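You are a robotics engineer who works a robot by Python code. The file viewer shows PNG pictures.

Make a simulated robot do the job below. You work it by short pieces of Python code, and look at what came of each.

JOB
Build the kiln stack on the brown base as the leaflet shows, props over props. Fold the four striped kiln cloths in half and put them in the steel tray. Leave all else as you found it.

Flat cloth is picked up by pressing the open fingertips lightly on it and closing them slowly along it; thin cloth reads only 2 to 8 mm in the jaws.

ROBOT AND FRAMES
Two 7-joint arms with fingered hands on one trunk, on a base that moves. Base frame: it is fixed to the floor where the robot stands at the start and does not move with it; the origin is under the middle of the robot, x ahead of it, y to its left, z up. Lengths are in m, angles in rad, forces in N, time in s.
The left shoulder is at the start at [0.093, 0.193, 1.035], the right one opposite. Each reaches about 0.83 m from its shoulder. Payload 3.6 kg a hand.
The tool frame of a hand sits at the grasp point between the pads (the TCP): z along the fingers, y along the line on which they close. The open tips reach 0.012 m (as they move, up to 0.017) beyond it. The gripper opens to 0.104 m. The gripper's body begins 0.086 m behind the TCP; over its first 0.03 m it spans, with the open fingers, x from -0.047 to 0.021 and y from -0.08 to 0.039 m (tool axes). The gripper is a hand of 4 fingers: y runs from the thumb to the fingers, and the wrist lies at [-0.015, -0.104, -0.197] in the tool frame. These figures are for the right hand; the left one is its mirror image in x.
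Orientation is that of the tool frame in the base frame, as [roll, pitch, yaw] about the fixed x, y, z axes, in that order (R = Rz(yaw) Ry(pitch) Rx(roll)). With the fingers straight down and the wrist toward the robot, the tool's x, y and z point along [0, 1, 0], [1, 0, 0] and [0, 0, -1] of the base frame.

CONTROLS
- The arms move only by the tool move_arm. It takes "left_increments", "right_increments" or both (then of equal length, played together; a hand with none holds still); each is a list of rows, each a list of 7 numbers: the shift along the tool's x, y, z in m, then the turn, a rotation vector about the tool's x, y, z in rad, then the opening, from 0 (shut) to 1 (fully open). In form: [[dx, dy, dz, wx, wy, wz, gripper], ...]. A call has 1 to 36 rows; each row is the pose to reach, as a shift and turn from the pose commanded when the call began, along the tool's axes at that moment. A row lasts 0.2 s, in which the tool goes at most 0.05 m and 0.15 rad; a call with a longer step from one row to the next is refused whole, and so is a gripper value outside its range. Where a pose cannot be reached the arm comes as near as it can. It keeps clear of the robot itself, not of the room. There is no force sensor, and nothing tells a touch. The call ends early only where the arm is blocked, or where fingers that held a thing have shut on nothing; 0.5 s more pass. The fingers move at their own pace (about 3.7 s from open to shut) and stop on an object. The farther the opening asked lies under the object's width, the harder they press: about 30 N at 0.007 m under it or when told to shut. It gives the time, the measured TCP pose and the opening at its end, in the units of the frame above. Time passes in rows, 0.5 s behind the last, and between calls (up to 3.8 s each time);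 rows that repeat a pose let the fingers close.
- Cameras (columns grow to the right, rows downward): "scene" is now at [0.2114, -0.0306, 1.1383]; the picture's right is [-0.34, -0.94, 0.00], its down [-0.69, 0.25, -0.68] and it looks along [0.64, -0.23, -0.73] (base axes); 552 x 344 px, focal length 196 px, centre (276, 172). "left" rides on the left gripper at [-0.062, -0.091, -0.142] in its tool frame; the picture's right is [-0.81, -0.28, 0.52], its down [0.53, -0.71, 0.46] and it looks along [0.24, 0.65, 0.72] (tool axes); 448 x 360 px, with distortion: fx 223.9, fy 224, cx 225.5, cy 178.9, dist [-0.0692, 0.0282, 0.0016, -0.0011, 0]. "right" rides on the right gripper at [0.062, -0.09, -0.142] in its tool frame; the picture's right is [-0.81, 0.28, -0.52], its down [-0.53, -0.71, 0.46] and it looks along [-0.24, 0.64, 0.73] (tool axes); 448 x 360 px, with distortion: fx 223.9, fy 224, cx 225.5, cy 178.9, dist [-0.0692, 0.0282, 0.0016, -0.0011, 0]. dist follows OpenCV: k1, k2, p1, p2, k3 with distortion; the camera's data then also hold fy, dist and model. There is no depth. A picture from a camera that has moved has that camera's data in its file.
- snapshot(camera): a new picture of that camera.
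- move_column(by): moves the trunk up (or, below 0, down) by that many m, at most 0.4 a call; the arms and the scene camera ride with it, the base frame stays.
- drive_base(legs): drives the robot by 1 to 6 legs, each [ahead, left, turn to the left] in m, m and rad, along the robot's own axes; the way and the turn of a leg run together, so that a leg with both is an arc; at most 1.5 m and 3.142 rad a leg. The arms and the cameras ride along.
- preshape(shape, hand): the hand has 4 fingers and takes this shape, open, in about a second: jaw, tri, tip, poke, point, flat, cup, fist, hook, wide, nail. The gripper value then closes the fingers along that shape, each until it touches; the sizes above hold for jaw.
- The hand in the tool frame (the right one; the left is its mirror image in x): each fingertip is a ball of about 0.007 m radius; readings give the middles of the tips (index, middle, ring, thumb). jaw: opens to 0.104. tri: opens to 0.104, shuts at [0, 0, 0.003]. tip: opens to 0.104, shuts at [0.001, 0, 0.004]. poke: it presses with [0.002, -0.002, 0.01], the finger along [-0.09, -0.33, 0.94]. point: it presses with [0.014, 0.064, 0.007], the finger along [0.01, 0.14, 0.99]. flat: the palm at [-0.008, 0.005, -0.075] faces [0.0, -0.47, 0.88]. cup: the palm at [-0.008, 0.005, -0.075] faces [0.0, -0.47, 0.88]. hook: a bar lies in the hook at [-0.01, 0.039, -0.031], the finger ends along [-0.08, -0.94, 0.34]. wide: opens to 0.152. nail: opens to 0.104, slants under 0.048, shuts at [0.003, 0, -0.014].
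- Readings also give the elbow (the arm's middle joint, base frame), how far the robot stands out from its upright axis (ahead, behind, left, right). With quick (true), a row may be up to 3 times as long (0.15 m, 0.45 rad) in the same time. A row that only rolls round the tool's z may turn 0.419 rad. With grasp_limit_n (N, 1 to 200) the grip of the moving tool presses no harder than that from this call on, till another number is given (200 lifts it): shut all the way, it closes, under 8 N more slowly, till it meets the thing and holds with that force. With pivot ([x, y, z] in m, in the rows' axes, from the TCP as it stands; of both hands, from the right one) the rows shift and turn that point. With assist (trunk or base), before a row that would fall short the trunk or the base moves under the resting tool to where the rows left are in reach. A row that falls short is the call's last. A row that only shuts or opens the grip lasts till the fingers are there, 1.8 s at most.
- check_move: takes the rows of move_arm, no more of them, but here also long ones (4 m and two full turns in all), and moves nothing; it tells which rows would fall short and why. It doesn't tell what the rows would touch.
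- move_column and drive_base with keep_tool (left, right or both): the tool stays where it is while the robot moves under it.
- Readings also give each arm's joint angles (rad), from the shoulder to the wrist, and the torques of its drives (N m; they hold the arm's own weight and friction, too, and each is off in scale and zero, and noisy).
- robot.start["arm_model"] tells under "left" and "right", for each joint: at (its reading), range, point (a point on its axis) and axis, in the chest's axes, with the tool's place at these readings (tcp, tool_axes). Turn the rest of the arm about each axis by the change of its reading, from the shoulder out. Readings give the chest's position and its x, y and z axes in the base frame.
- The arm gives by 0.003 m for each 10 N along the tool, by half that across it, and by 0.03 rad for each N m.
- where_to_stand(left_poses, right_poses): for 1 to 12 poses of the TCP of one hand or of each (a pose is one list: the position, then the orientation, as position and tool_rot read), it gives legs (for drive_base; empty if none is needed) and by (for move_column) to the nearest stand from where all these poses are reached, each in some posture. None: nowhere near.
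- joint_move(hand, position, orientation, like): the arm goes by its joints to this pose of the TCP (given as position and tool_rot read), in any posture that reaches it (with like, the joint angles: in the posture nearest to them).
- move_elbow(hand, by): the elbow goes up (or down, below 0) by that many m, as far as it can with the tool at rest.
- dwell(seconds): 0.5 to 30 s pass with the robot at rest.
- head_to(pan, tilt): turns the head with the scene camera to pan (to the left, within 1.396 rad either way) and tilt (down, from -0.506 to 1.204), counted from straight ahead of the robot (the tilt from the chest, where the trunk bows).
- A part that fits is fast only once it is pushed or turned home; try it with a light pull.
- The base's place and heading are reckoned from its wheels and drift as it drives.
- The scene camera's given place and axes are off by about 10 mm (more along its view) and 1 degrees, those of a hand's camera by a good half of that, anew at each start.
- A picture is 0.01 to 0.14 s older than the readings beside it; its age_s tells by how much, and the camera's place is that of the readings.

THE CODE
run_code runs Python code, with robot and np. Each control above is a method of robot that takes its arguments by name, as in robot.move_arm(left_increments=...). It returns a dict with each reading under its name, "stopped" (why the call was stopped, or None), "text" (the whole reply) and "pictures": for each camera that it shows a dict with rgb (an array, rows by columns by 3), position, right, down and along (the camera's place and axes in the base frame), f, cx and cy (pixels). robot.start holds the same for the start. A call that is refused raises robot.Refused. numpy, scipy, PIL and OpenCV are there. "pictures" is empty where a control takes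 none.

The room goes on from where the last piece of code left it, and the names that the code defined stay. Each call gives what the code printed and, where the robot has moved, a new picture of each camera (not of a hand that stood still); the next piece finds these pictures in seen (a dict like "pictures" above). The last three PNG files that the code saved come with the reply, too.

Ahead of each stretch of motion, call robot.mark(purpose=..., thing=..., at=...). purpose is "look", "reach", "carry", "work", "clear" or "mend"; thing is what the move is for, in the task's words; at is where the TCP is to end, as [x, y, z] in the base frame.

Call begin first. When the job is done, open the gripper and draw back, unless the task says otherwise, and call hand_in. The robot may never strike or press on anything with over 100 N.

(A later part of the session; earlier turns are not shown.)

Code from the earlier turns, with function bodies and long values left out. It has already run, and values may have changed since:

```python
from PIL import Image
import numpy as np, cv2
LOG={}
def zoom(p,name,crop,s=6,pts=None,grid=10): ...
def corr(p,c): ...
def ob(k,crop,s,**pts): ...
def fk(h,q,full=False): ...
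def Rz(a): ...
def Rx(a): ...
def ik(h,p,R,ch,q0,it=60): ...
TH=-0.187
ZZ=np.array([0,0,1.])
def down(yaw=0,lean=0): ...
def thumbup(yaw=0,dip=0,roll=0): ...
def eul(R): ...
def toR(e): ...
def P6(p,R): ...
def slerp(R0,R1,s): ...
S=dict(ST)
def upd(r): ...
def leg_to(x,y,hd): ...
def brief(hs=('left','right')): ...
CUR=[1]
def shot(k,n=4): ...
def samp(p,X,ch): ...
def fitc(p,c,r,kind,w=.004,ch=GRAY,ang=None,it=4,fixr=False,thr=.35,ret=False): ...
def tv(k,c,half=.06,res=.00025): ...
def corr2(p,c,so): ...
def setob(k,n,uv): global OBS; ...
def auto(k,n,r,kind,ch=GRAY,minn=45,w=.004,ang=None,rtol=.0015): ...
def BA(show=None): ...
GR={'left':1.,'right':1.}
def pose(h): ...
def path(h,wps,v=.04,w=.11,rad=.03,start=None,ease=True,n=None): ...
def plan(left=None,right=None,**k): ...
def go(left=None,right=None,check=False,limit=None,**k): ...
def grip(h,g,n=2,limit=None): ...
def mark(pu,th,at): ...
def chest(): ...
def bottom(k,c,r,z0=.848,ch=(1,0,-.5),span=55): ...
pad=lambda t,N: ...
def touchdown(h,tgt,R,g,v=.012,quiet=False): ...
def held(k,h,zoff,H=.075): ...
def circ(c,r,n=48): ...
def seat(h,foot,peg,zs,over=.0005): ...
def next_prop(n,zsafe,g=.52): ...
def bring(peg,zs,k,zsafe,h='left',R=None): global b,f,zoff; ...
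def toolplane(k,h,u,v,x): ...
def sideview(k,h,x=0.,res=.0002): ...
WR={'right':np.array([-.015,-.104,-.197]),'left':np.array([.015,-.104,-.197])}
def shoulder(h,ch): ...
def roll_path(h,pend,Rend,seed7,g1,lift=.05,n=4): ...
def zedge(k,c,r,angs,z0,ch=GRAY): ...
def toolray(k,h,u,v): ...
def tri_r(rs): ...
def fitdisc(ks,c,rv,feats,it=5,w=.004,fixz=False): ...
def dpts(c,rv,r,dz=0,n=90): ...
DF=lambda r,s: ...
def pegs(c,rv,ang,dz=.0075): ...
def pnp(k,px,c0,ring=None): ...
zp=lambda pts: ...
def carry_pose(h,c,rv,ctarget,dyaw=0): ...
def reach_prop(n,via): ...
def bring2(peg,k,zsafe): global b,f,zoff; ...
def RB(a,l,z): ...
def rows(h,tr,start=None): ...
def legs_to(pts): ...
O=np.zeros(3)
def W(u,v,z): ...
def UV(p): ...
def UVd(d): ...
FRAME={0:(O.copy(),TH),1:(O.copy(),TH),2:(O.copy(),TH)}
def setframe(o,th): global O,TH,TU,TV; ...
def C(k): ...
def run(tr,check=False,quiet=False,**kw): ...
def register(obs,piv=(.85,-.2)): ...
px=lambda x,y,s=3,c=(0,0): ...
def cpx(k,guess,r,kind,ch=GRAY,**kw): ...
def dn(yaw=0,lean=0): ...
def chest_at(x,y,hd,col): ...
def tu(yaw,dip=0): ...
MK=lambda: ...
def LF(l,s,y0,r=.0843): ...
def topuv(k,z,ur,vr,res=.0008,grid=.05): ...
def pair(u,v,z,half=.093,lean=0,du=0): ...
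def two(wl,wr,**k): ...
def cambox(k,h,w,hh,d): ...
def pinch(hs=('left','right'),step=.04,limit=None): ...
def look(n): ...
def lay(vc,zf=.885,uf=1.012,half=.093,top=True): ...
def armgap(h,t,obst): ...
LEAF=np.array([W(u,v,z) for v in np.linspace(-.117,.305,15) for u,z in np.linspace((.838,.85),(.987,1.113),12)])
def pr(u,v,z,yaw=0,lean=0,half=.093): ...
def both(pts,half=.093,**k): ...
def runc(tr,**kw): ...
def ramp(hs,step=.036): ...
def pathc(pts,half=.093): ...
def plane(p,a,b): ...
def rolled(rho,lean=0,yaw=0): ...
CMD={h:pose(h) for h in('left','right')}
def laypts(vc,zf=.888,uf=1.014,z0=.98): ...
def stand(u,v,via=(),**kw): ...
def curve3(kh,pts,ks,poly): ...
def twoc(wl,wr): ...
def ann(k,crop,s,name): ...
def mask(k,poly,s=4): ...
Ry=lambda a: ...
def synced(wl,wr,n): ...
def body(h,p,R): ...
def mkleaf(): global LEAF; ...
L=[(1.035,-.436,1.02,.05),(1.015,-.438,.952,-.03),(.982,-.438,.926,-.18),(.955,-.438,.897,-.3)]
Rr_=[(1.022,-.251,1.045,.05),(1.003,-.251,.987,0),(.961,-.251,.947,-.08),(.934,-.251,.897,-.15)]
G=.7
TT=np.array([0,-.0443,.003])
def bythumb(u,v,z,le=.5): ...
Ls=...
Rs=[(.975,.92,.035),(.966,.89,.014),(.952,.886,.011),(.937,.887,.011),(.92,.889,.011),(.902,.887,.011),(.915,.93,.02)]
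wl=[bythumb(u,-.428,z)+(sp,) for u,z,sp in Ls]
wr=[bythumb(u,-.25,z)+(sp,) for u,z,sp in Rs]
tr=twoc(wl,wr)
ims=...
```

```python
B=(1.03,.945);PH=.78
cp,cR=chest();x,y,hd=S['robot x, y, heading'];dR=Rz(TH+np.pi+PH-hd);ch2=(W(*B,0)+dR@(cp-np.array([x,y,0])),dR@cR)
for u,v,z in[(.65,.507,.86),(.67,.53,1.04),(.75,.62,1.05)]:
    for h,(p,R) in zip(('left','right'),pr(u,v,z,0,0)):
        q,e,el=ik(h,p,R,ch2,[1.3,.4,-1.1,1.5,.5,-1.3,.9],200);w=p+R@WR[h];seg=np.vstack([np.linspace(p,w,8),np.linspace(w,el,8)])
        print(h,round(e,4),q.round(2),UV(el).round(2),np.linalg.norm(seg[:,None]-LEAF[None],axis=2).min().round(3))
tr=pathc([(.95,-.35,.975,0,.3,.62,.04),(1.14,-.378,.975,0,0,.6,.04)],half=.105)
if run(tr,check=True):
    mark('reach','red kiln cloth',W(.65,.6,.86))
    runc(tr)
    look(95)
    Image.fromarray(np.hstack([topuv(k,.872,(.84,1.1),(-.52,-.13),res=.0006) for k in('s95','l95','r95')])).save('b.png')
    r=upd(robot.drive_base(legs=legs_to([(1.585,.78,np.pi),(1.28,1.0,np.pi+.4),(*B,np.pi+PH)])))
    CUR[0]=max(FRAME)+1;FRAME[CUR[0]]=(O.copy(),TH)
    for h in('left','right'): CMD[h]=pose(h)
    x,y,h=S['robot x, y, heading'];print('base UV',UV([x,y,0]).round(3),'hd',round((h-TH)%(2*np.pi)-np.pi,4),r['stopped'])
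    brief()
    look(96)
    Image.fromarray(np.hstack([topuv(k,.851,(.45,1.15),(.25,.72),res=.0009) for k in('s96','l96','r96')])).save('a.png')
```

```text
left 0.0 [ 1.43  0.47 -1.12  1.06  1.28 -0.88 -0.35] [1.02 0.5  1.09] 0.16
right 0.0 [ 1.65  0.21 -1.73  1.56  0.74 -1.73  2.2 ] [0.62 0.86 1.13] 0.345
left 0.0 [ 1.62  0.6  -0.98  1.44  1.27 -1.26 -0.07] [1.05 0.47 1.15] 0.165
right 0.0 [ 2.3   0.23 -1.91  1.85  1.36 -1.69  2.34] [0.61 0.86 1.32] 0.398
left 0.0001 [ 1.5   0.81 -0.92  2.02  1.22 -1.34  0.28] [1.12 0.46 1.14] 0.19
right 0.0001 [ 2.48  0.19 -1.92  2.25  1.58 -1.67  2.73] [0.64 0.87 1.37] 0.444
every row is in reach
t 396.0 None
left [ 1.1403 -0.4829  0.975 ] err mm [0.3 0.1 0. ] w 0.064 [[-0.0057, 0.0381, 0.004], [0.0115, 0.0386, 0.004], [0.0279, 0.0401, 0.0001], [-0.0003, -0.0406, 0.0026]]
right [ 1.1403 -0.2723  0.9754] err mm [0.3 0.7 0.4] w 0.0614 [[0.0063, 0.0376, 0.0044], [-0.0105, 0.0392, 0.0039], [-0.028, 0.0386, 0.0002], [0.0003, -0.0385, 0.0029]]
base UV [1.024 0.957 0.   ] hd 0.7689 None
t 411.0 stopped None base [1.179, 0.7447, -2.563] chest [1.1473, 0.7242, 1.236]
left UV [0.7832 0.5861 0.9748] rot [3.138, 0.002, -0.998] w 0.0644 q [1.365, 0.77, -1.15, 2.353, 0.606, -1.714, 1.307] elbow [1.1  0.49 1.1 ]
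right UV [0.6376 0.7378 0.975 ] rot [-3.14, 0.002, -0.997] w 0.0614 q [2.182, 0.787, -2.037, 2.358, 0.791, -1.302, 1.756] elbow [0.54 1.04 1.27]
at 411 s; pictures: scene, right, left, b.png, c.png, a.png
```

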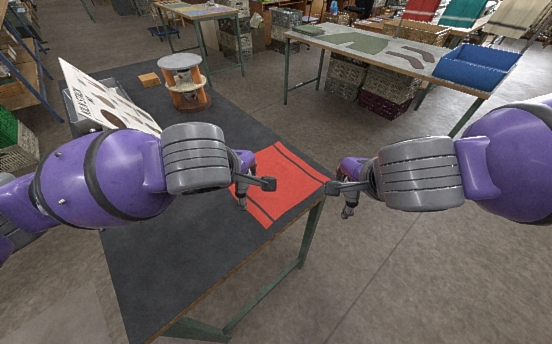

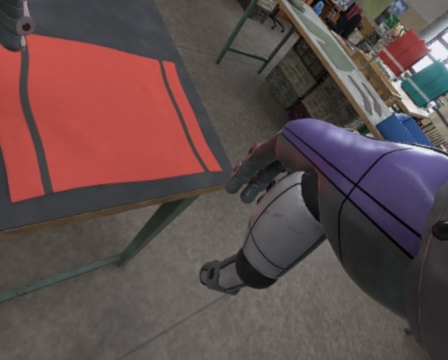

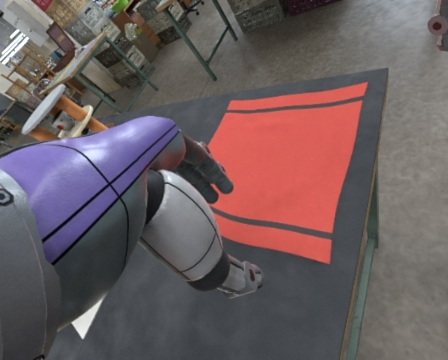

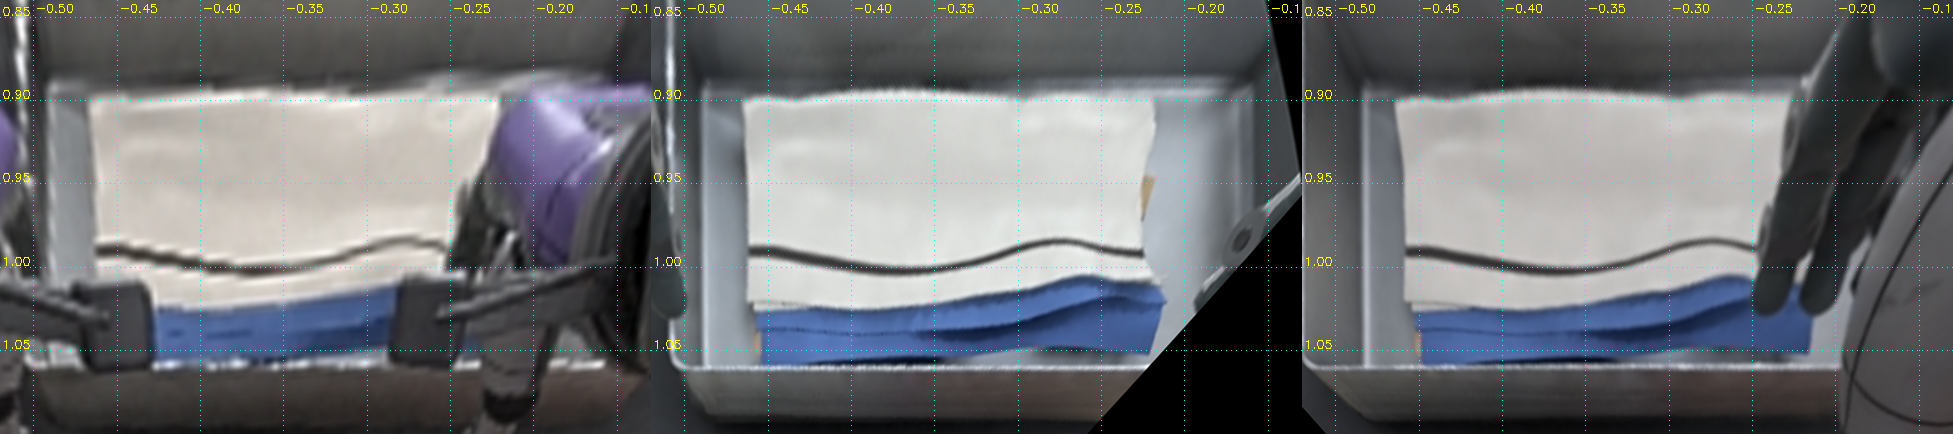

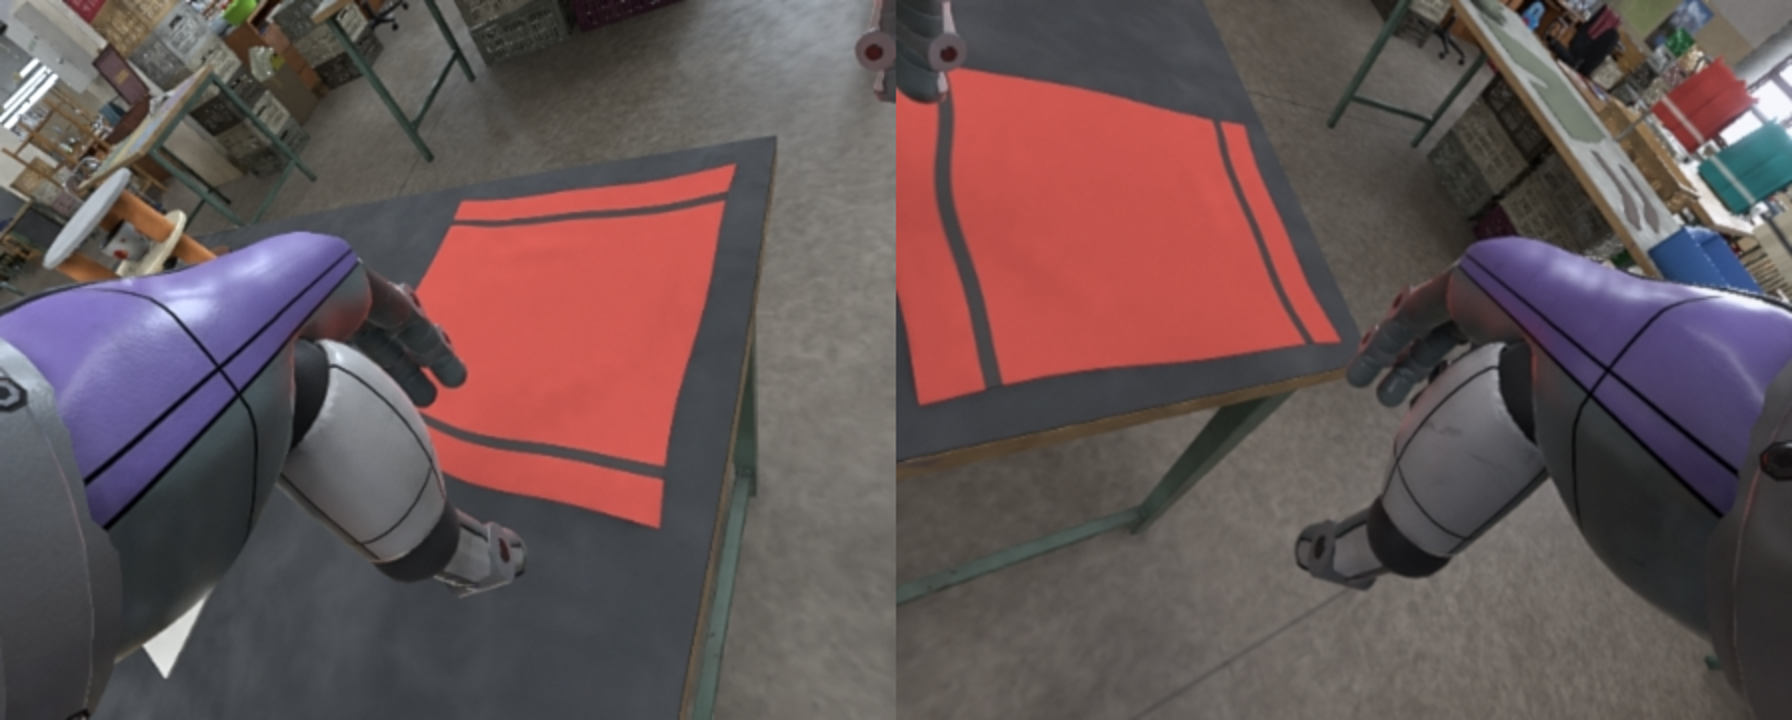

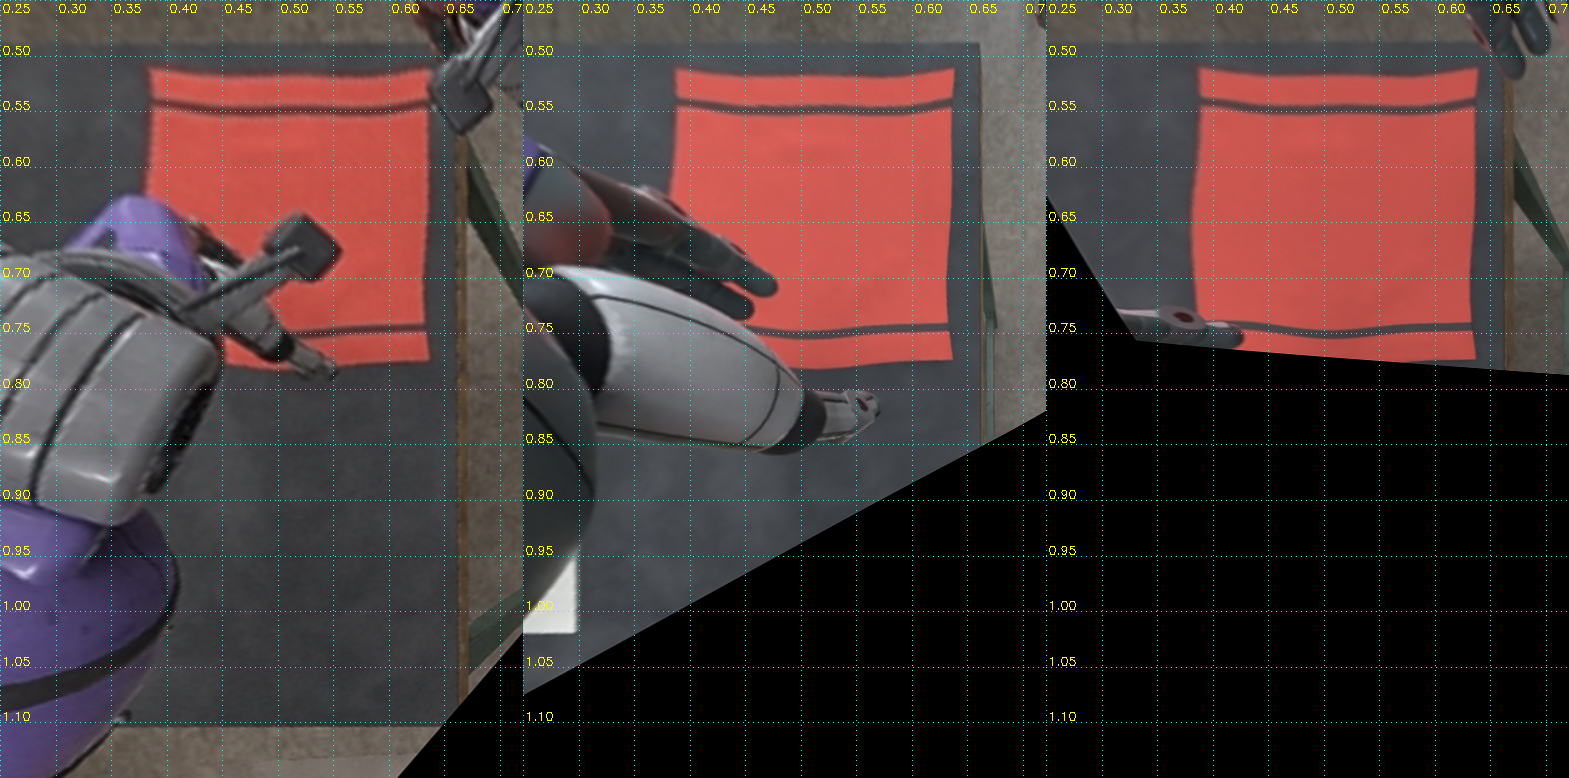

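```python
tr=pathc([(.675,.58,.95,.38,0,.6,.035),(.647,.512,.905,.02,.008,.6,.03),(.6445,.507,.878,0,.008,.6,.02),(.6445,.507,.8593,0,.008,.6,.009)],half=.0915)
print(len(tr['left']),[x[0] for x in armgap('left',tr['left'],LEAF)[::3]])
if run(tr,check=True):
    mark('reach','red kiln cloth',tr['right'][-1][0])
    runc(tr);brief()
    look(97)
    Image.fromarray(np.hstack([topuv(k,.851,(.47,.83),(.33,.69),res=.0007) for k in('s97','l97','r97')])).save('b.png')
```

```text
13 [np.float64(0.211), np.float64(0.197), np.float64(0.169), np.float64(0.167), np.float64(0.168)]
every row is in reach
t 414.0 None
left [0.6442 0.4158 0.8617] err mm [-0.3  0.3  2.4] w 0.0644 [[-0.0059, 0.0389, 0.0049], [0.0113, 0.0382, 0.0048], [0.0279, 0.0401, 0.0001], [-0.0003, -0.0406, 0.0026]]
right [0.6444 0.5983 0.8622] err mm [-0.1 -0.2  2.9] w 0.0614 [[0.0063, 0.0376, 0.0044], [-0.0105, 0.0392, 0.0039], [-0.028, 0.0386, 0.0002], [0.0003, -0.0385, 0.0029]]
t 414.0 stopped None base [1.1786, 0.7446, -2.563] chest [1.1479, 0.7248, 1.2354]
left UV [0.6442 0.4158 0.8617] rot [3.133, 0.003, -1.756] w 0.0644 q [1.449, 0.475, -1.126, 1.005, 1.34, -0.869, -0.414] elbow [1.01 0.51 1.1 ]
right UV [0.6444 0.5983 0.8622] rot [3.133, 0.0, -1.756] w 0.0614 q [1.826, 0.101, -1.953, 1.466, 0.942, -1.576, 2.283] elbow [0.62 0.85 1.17]
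at 414 s; pictures: scene, right, left, c.png, b.png
```

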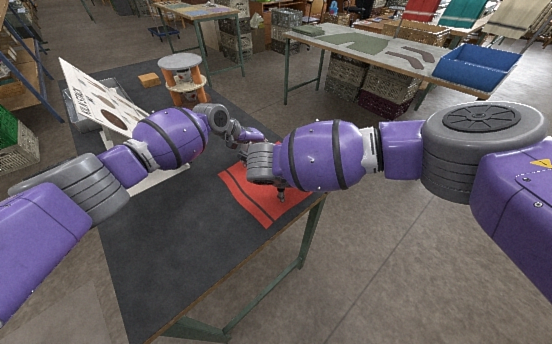

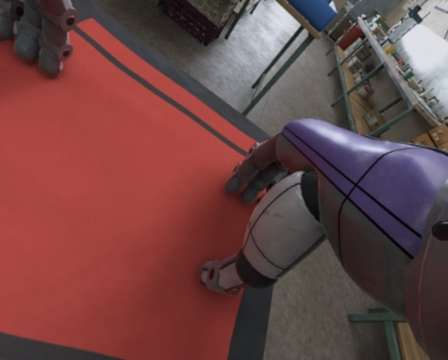

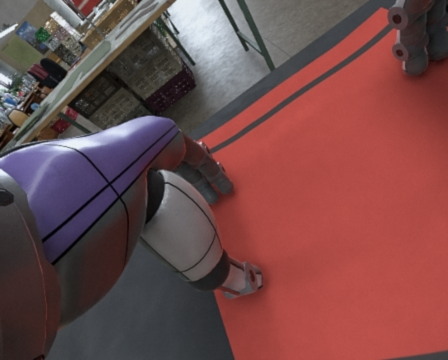

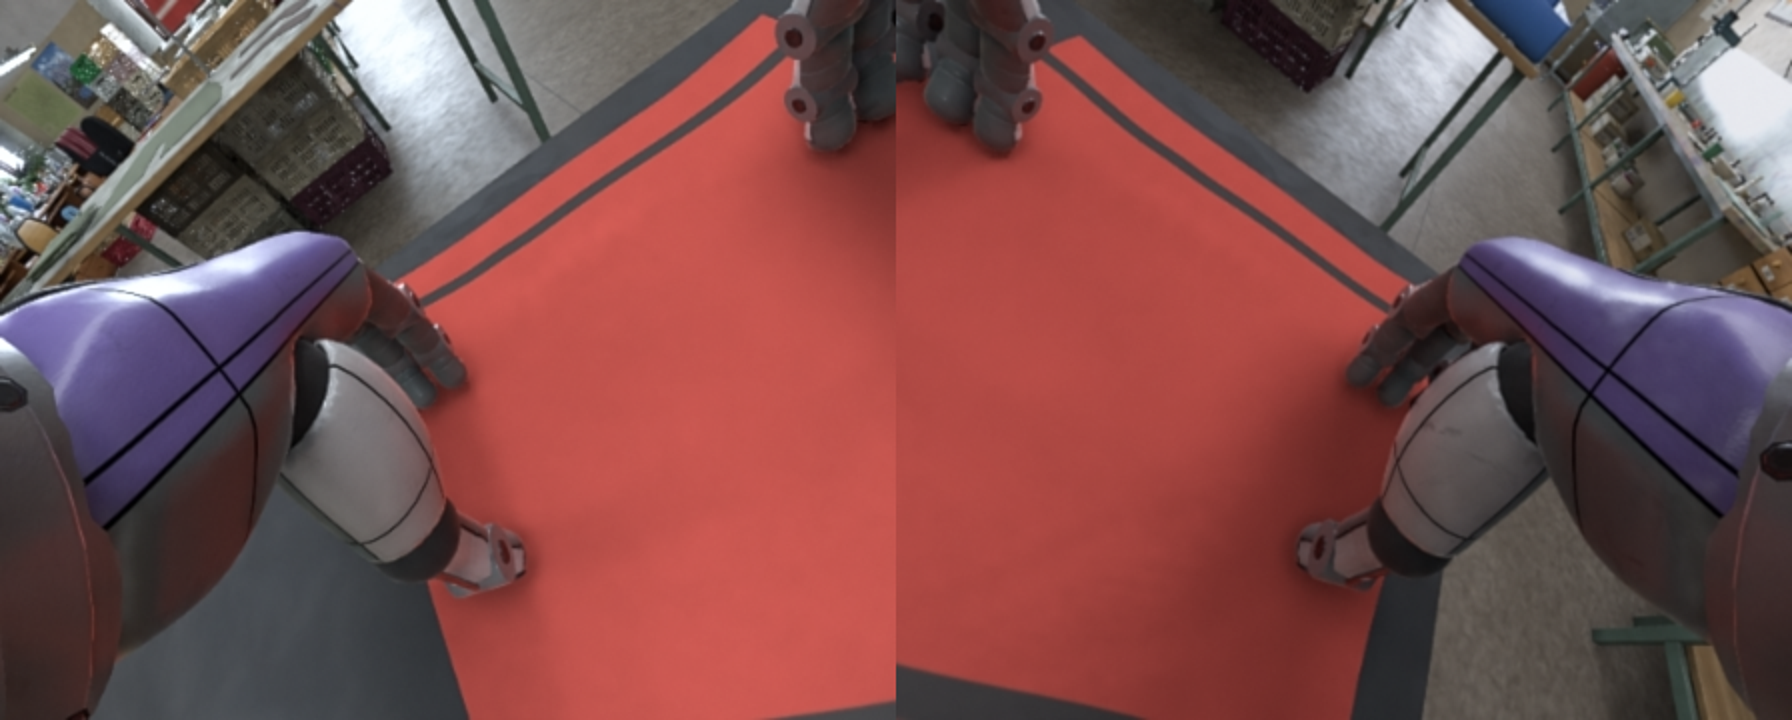

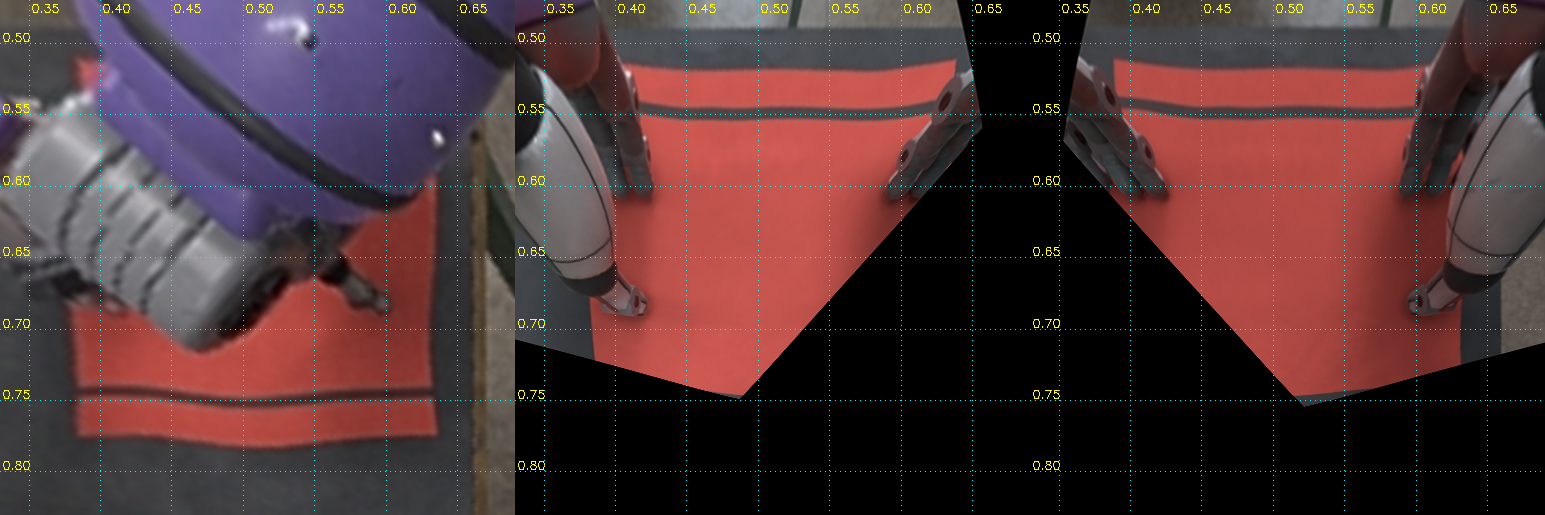

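```python
mark('work','red kiln cloth',CMD['right'][0])
gs=list(np.arange(.564,.19,-.036))
runc({h:[(CMD[h][0],CMD[h][1],g) for g in gs] for h in('left','right')})
look(98)
Image.fromarray(np.hstack([topuv(k,.851,(.47,.83),(.33,.69),res=.0007) for k in('s98','l98','r98')])).save('b.png')
```

```text
t 422.0 stopped in row 11 (right hand): the held thing left the tool; the commanded pose is now the measured one
left [0.6447 0.4161 0.8612] err mm [0.2 0.6 1.9] w 0.0129 [[-0.0057, 0.0114, 0.0032], [0.0106, 0.0138, 0.0033], [0.0283, 0.0098, 0.0008], [-0.0012, -0.0103, 0.0017]]
right [0.6455 0.598  0.863 ] err mm [ 1.  -0.5  3.7] w 0.0229 [[0.006, 0.0217, 0.0052], [-0.0109, 0.0186, 0.0039], [-0.0281, 0.0181, -0.0007], [-0.0002, -0.0223, 0.0027]]
at 422 s; pictures: scene, right, left, c.png, b.png
```

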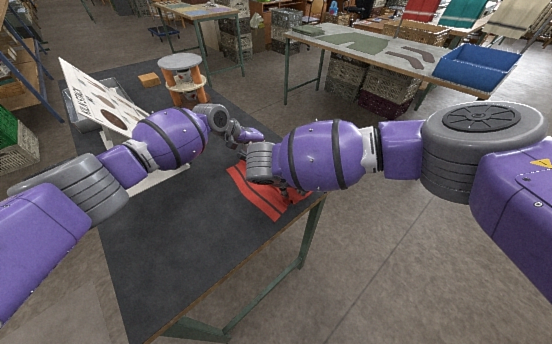

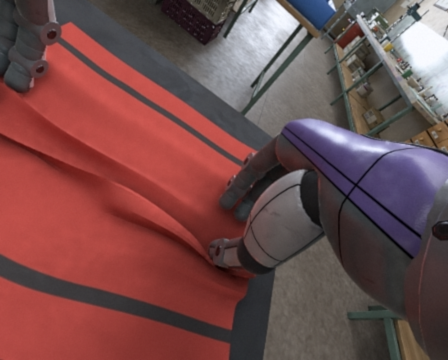

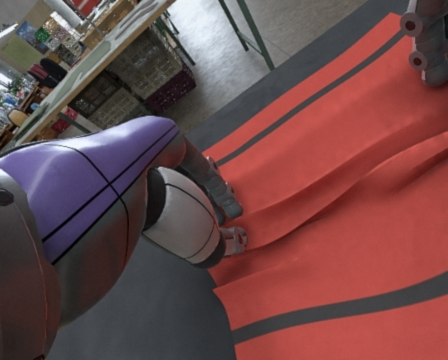

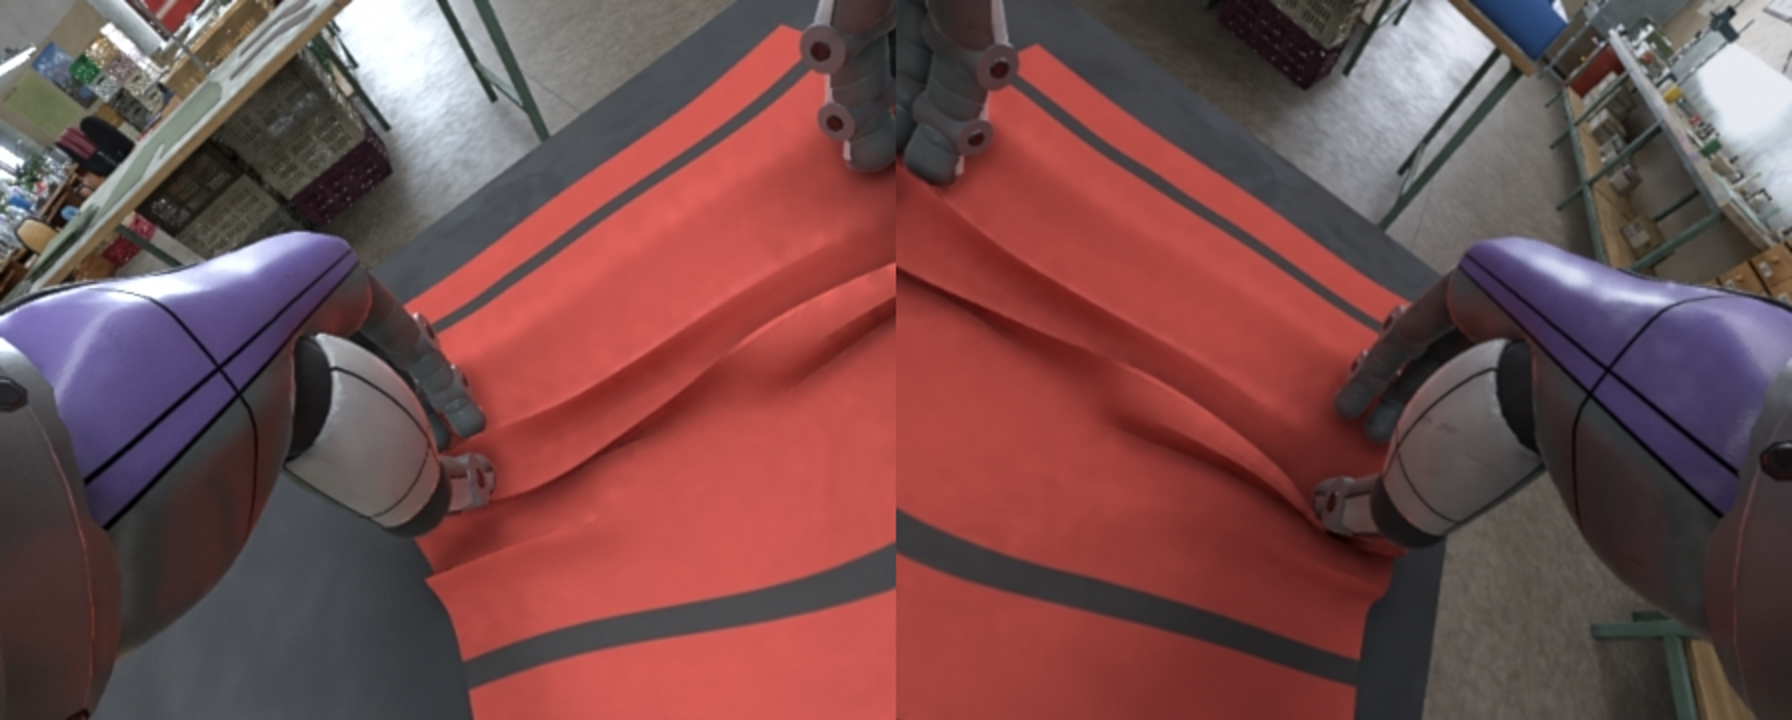

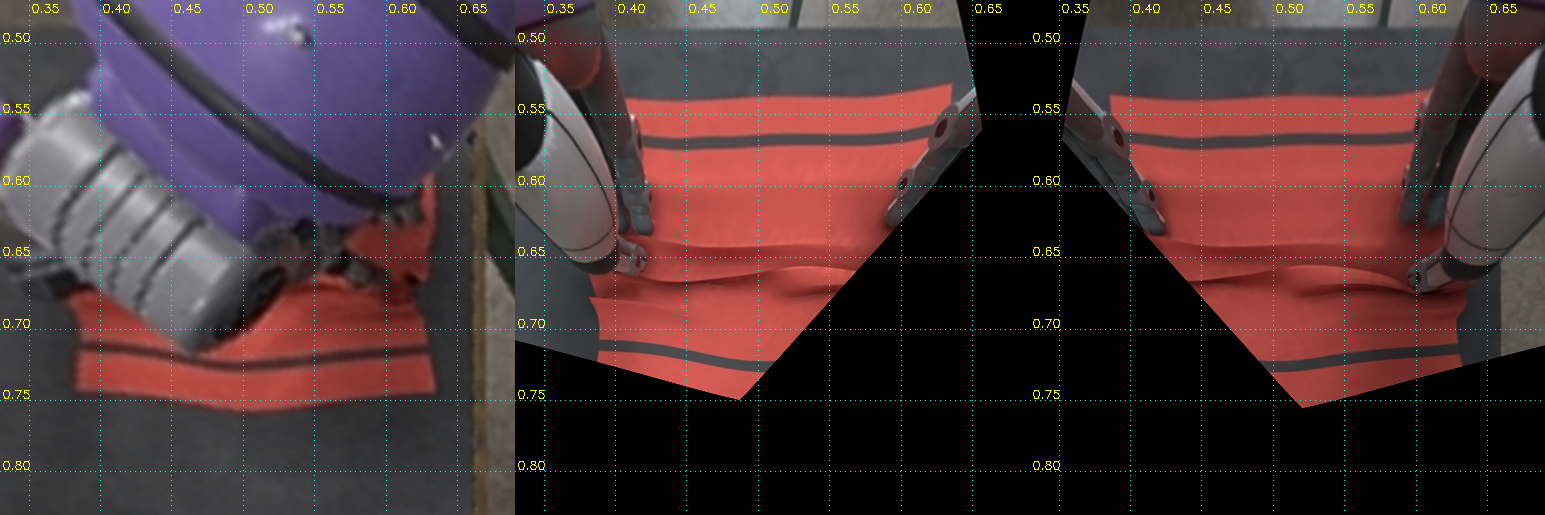

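```python
dz=-.001*ZZ
runc({'left':[(CMD['left'][0]+dz,CMD['left'][1],g) for g in(.12,0,0,0)],'right':[(CMD['right'][0]+dz,CMD['right'][1],g) for g in(.17,.13,0,0)]})
look(99)
Image.fromarray(np.hstack([LOG['l99']['rgb'],LOG['r99']['rgb']])).resize((1792,720),Image.BICUBIC).save('a.png')
GR['left']=GR['right']=0
runc(pathc([(.645,.507,.905,0,.008,0,.012)],half=.0895))
look(100)
Image.fromarray(np.hstack([topuv(k,.851,(.47,.83),(.33,.69),res=.0007) for k in('s100','l100','r100')])).save('b.png')
```

```text
t 424.7 None
left [0.6435 0.4163 0.8627] err mm [-1.2  0.3  2.5] w 0.0 [[-0.0064, 0.0079, 0.0054], [0.0105, 0.0069, 0.0013], [0.027, 0.0009, 0.0006], [0.0011, -0.0032, 0.0029]]
right [0.6453 0.5991 0.8617] err mm [-0.2  1.1 -0.3] w 0.0022 [[0.0062, 0.0066, 0.0027], [-0.0101, 0.0037, 0.0017], [-0.0283, 0.003, -0.0001], [-0.0004, 0.0046, -0.0017]]
t 425.9 stopped in row 4 (right hand): the held thing left the tool; the commanded pose is now the measured one
left [0.6454 0.4167 0.8911] err mm [  0.4  -0.8 -13.9] w 0.0 [[-0.0064, 0.0079, 0.0054], [0.0105, 0.0069, 0.0013], [0.027, 0.0009, 0.0006], [0.0011, -0.0032, 0.0029]]
right [0.6442 0.5977 0.8911] err mm [ -0.8   1.2 -13.9] w 0.0 [[0.0068, 0.0029, 0.0037], [-0.0113, 0.003, 0.0034], [-0.0276, -0.001, -0.0007], [-0.0015, 0.0017, 0.0007]]
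at 426 s; pictures: scene, right, left, a.png, c.png, b.png
```

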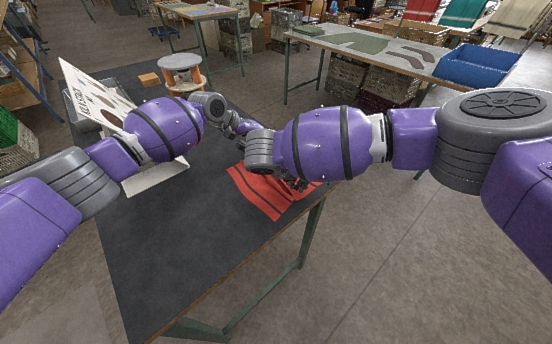

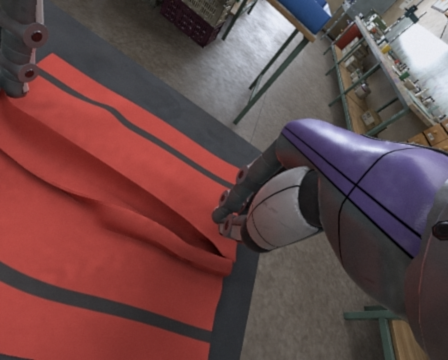

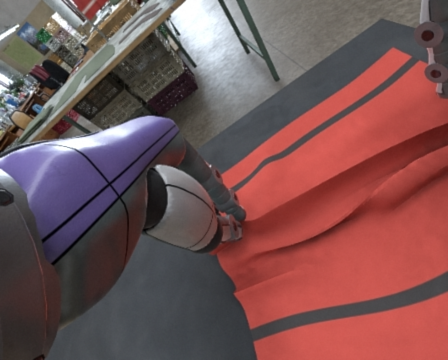

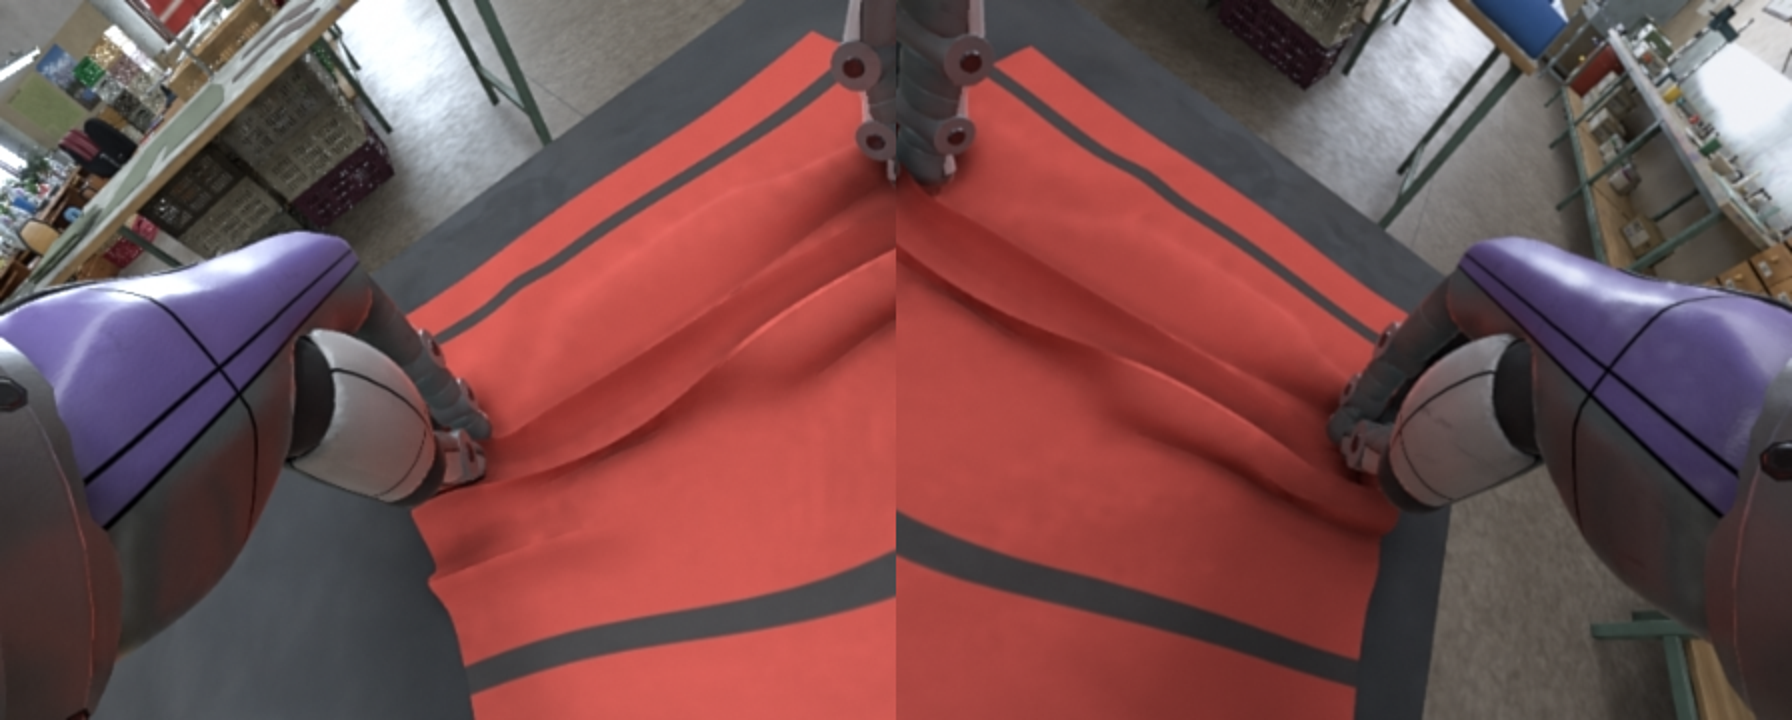

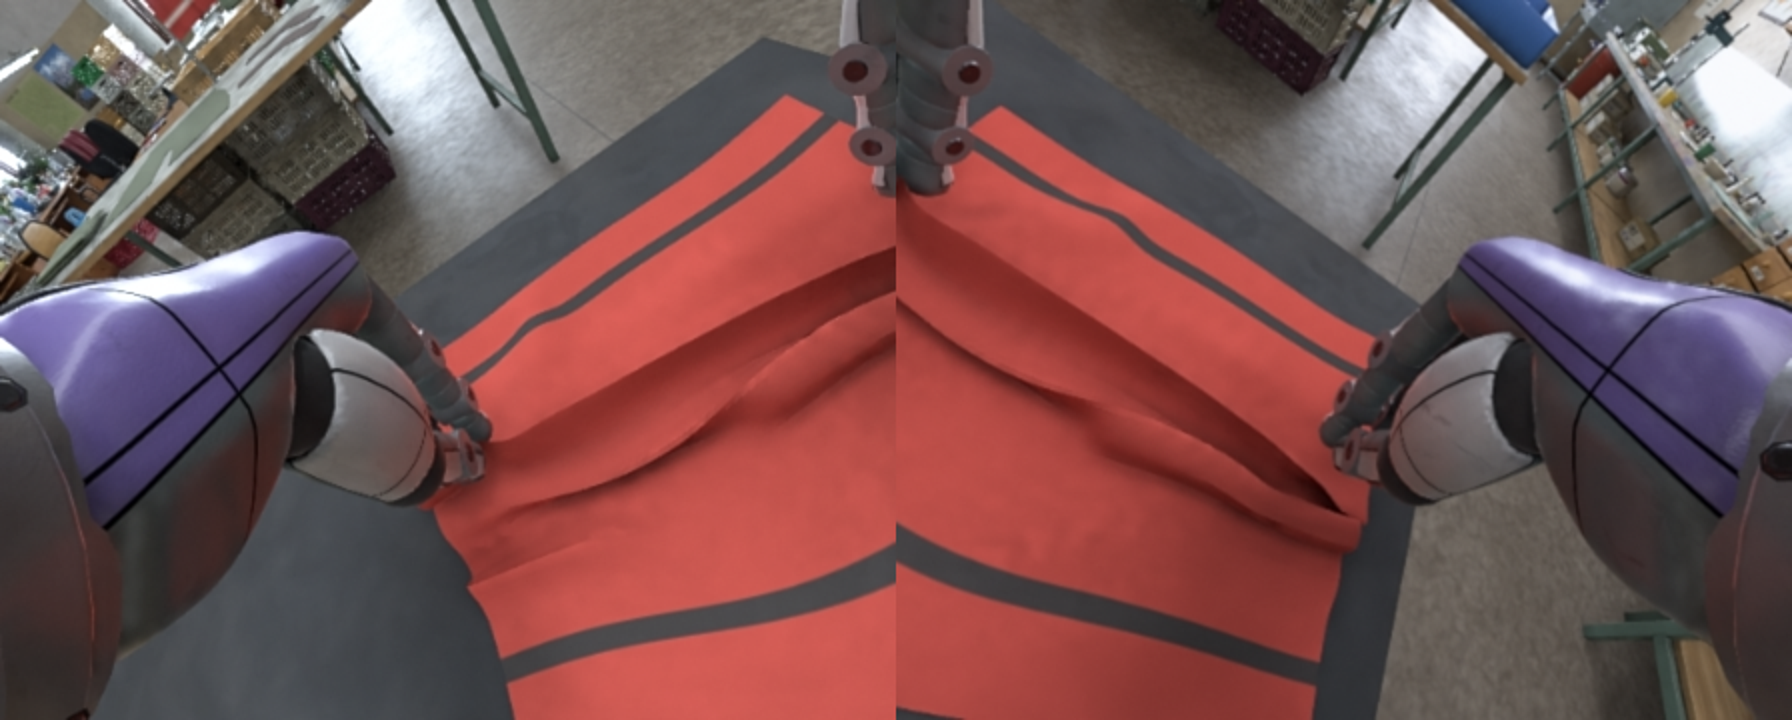

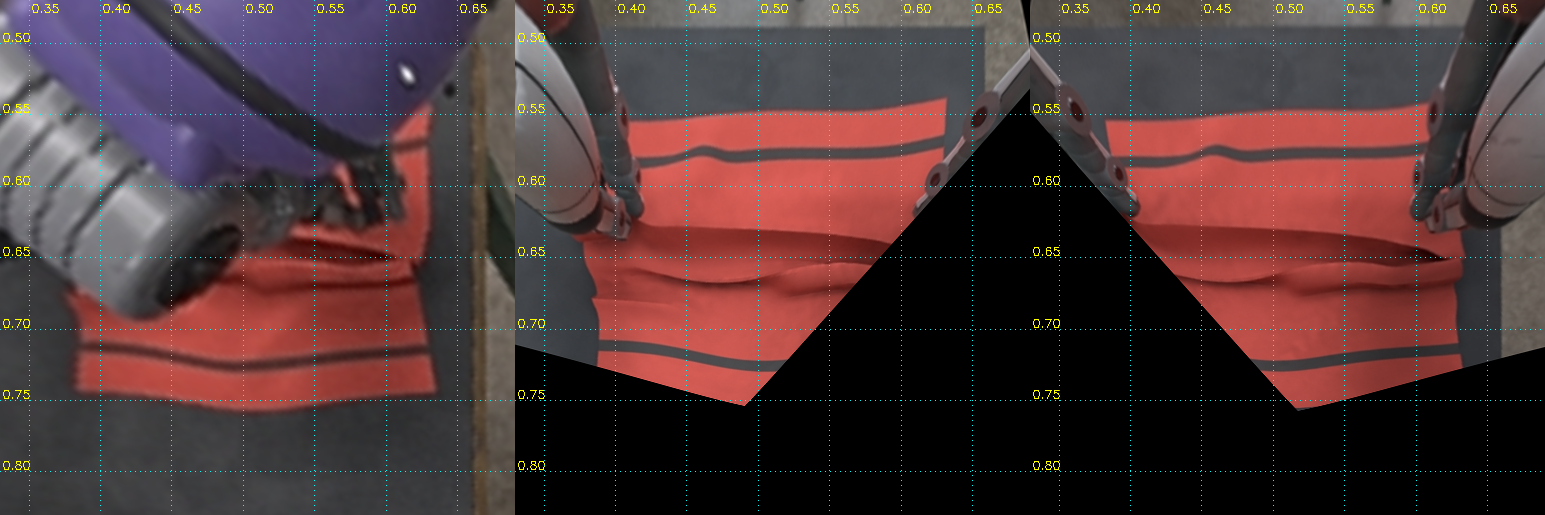

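```python
mark('mend','red kiln cloth',W(.645,.592,.87))
GR['right']=0
runc(twoc([(W(.643,.417,.93),dn(0,.008),0,.008)],[(W(.648,.594,.915),dn(0,.008),.45,.004)]))
look(101)
Image.fromarray(np.hstack([topuv(k,.851,(.47,.83),(.33,.69),res=.0007) for k in('s101','l101','r101')])).save('b.png')
zoom(C('s101'),'a.png',(205,120,345,230),9);
```

```text
t 428.5 None
left [0.6434 0.4169 0.9302] err mm [ 0.4 -0.1  0.2] w 0.0 [[-0.0064, 0.0079, 0.0054], [0.0105, 0.0069, 0.0013], [0.027, 0.0009, 0.0006], [0.0011, -0.0032, 0.0029]]
right [0.6479 0.5945 0.9149] err mm [-0.1  0.5 -0.1] w 0.0429 [[0.0058, 0.0302, 0.0038], [-0.0101, 0.0302, 0.0036], [-0.0278, 0.0298, -0.0003], [0.0001, -0.0309, 0.0029]]
at 428 s; pictures: scene, right, left, c.png, b.png, a.png
```

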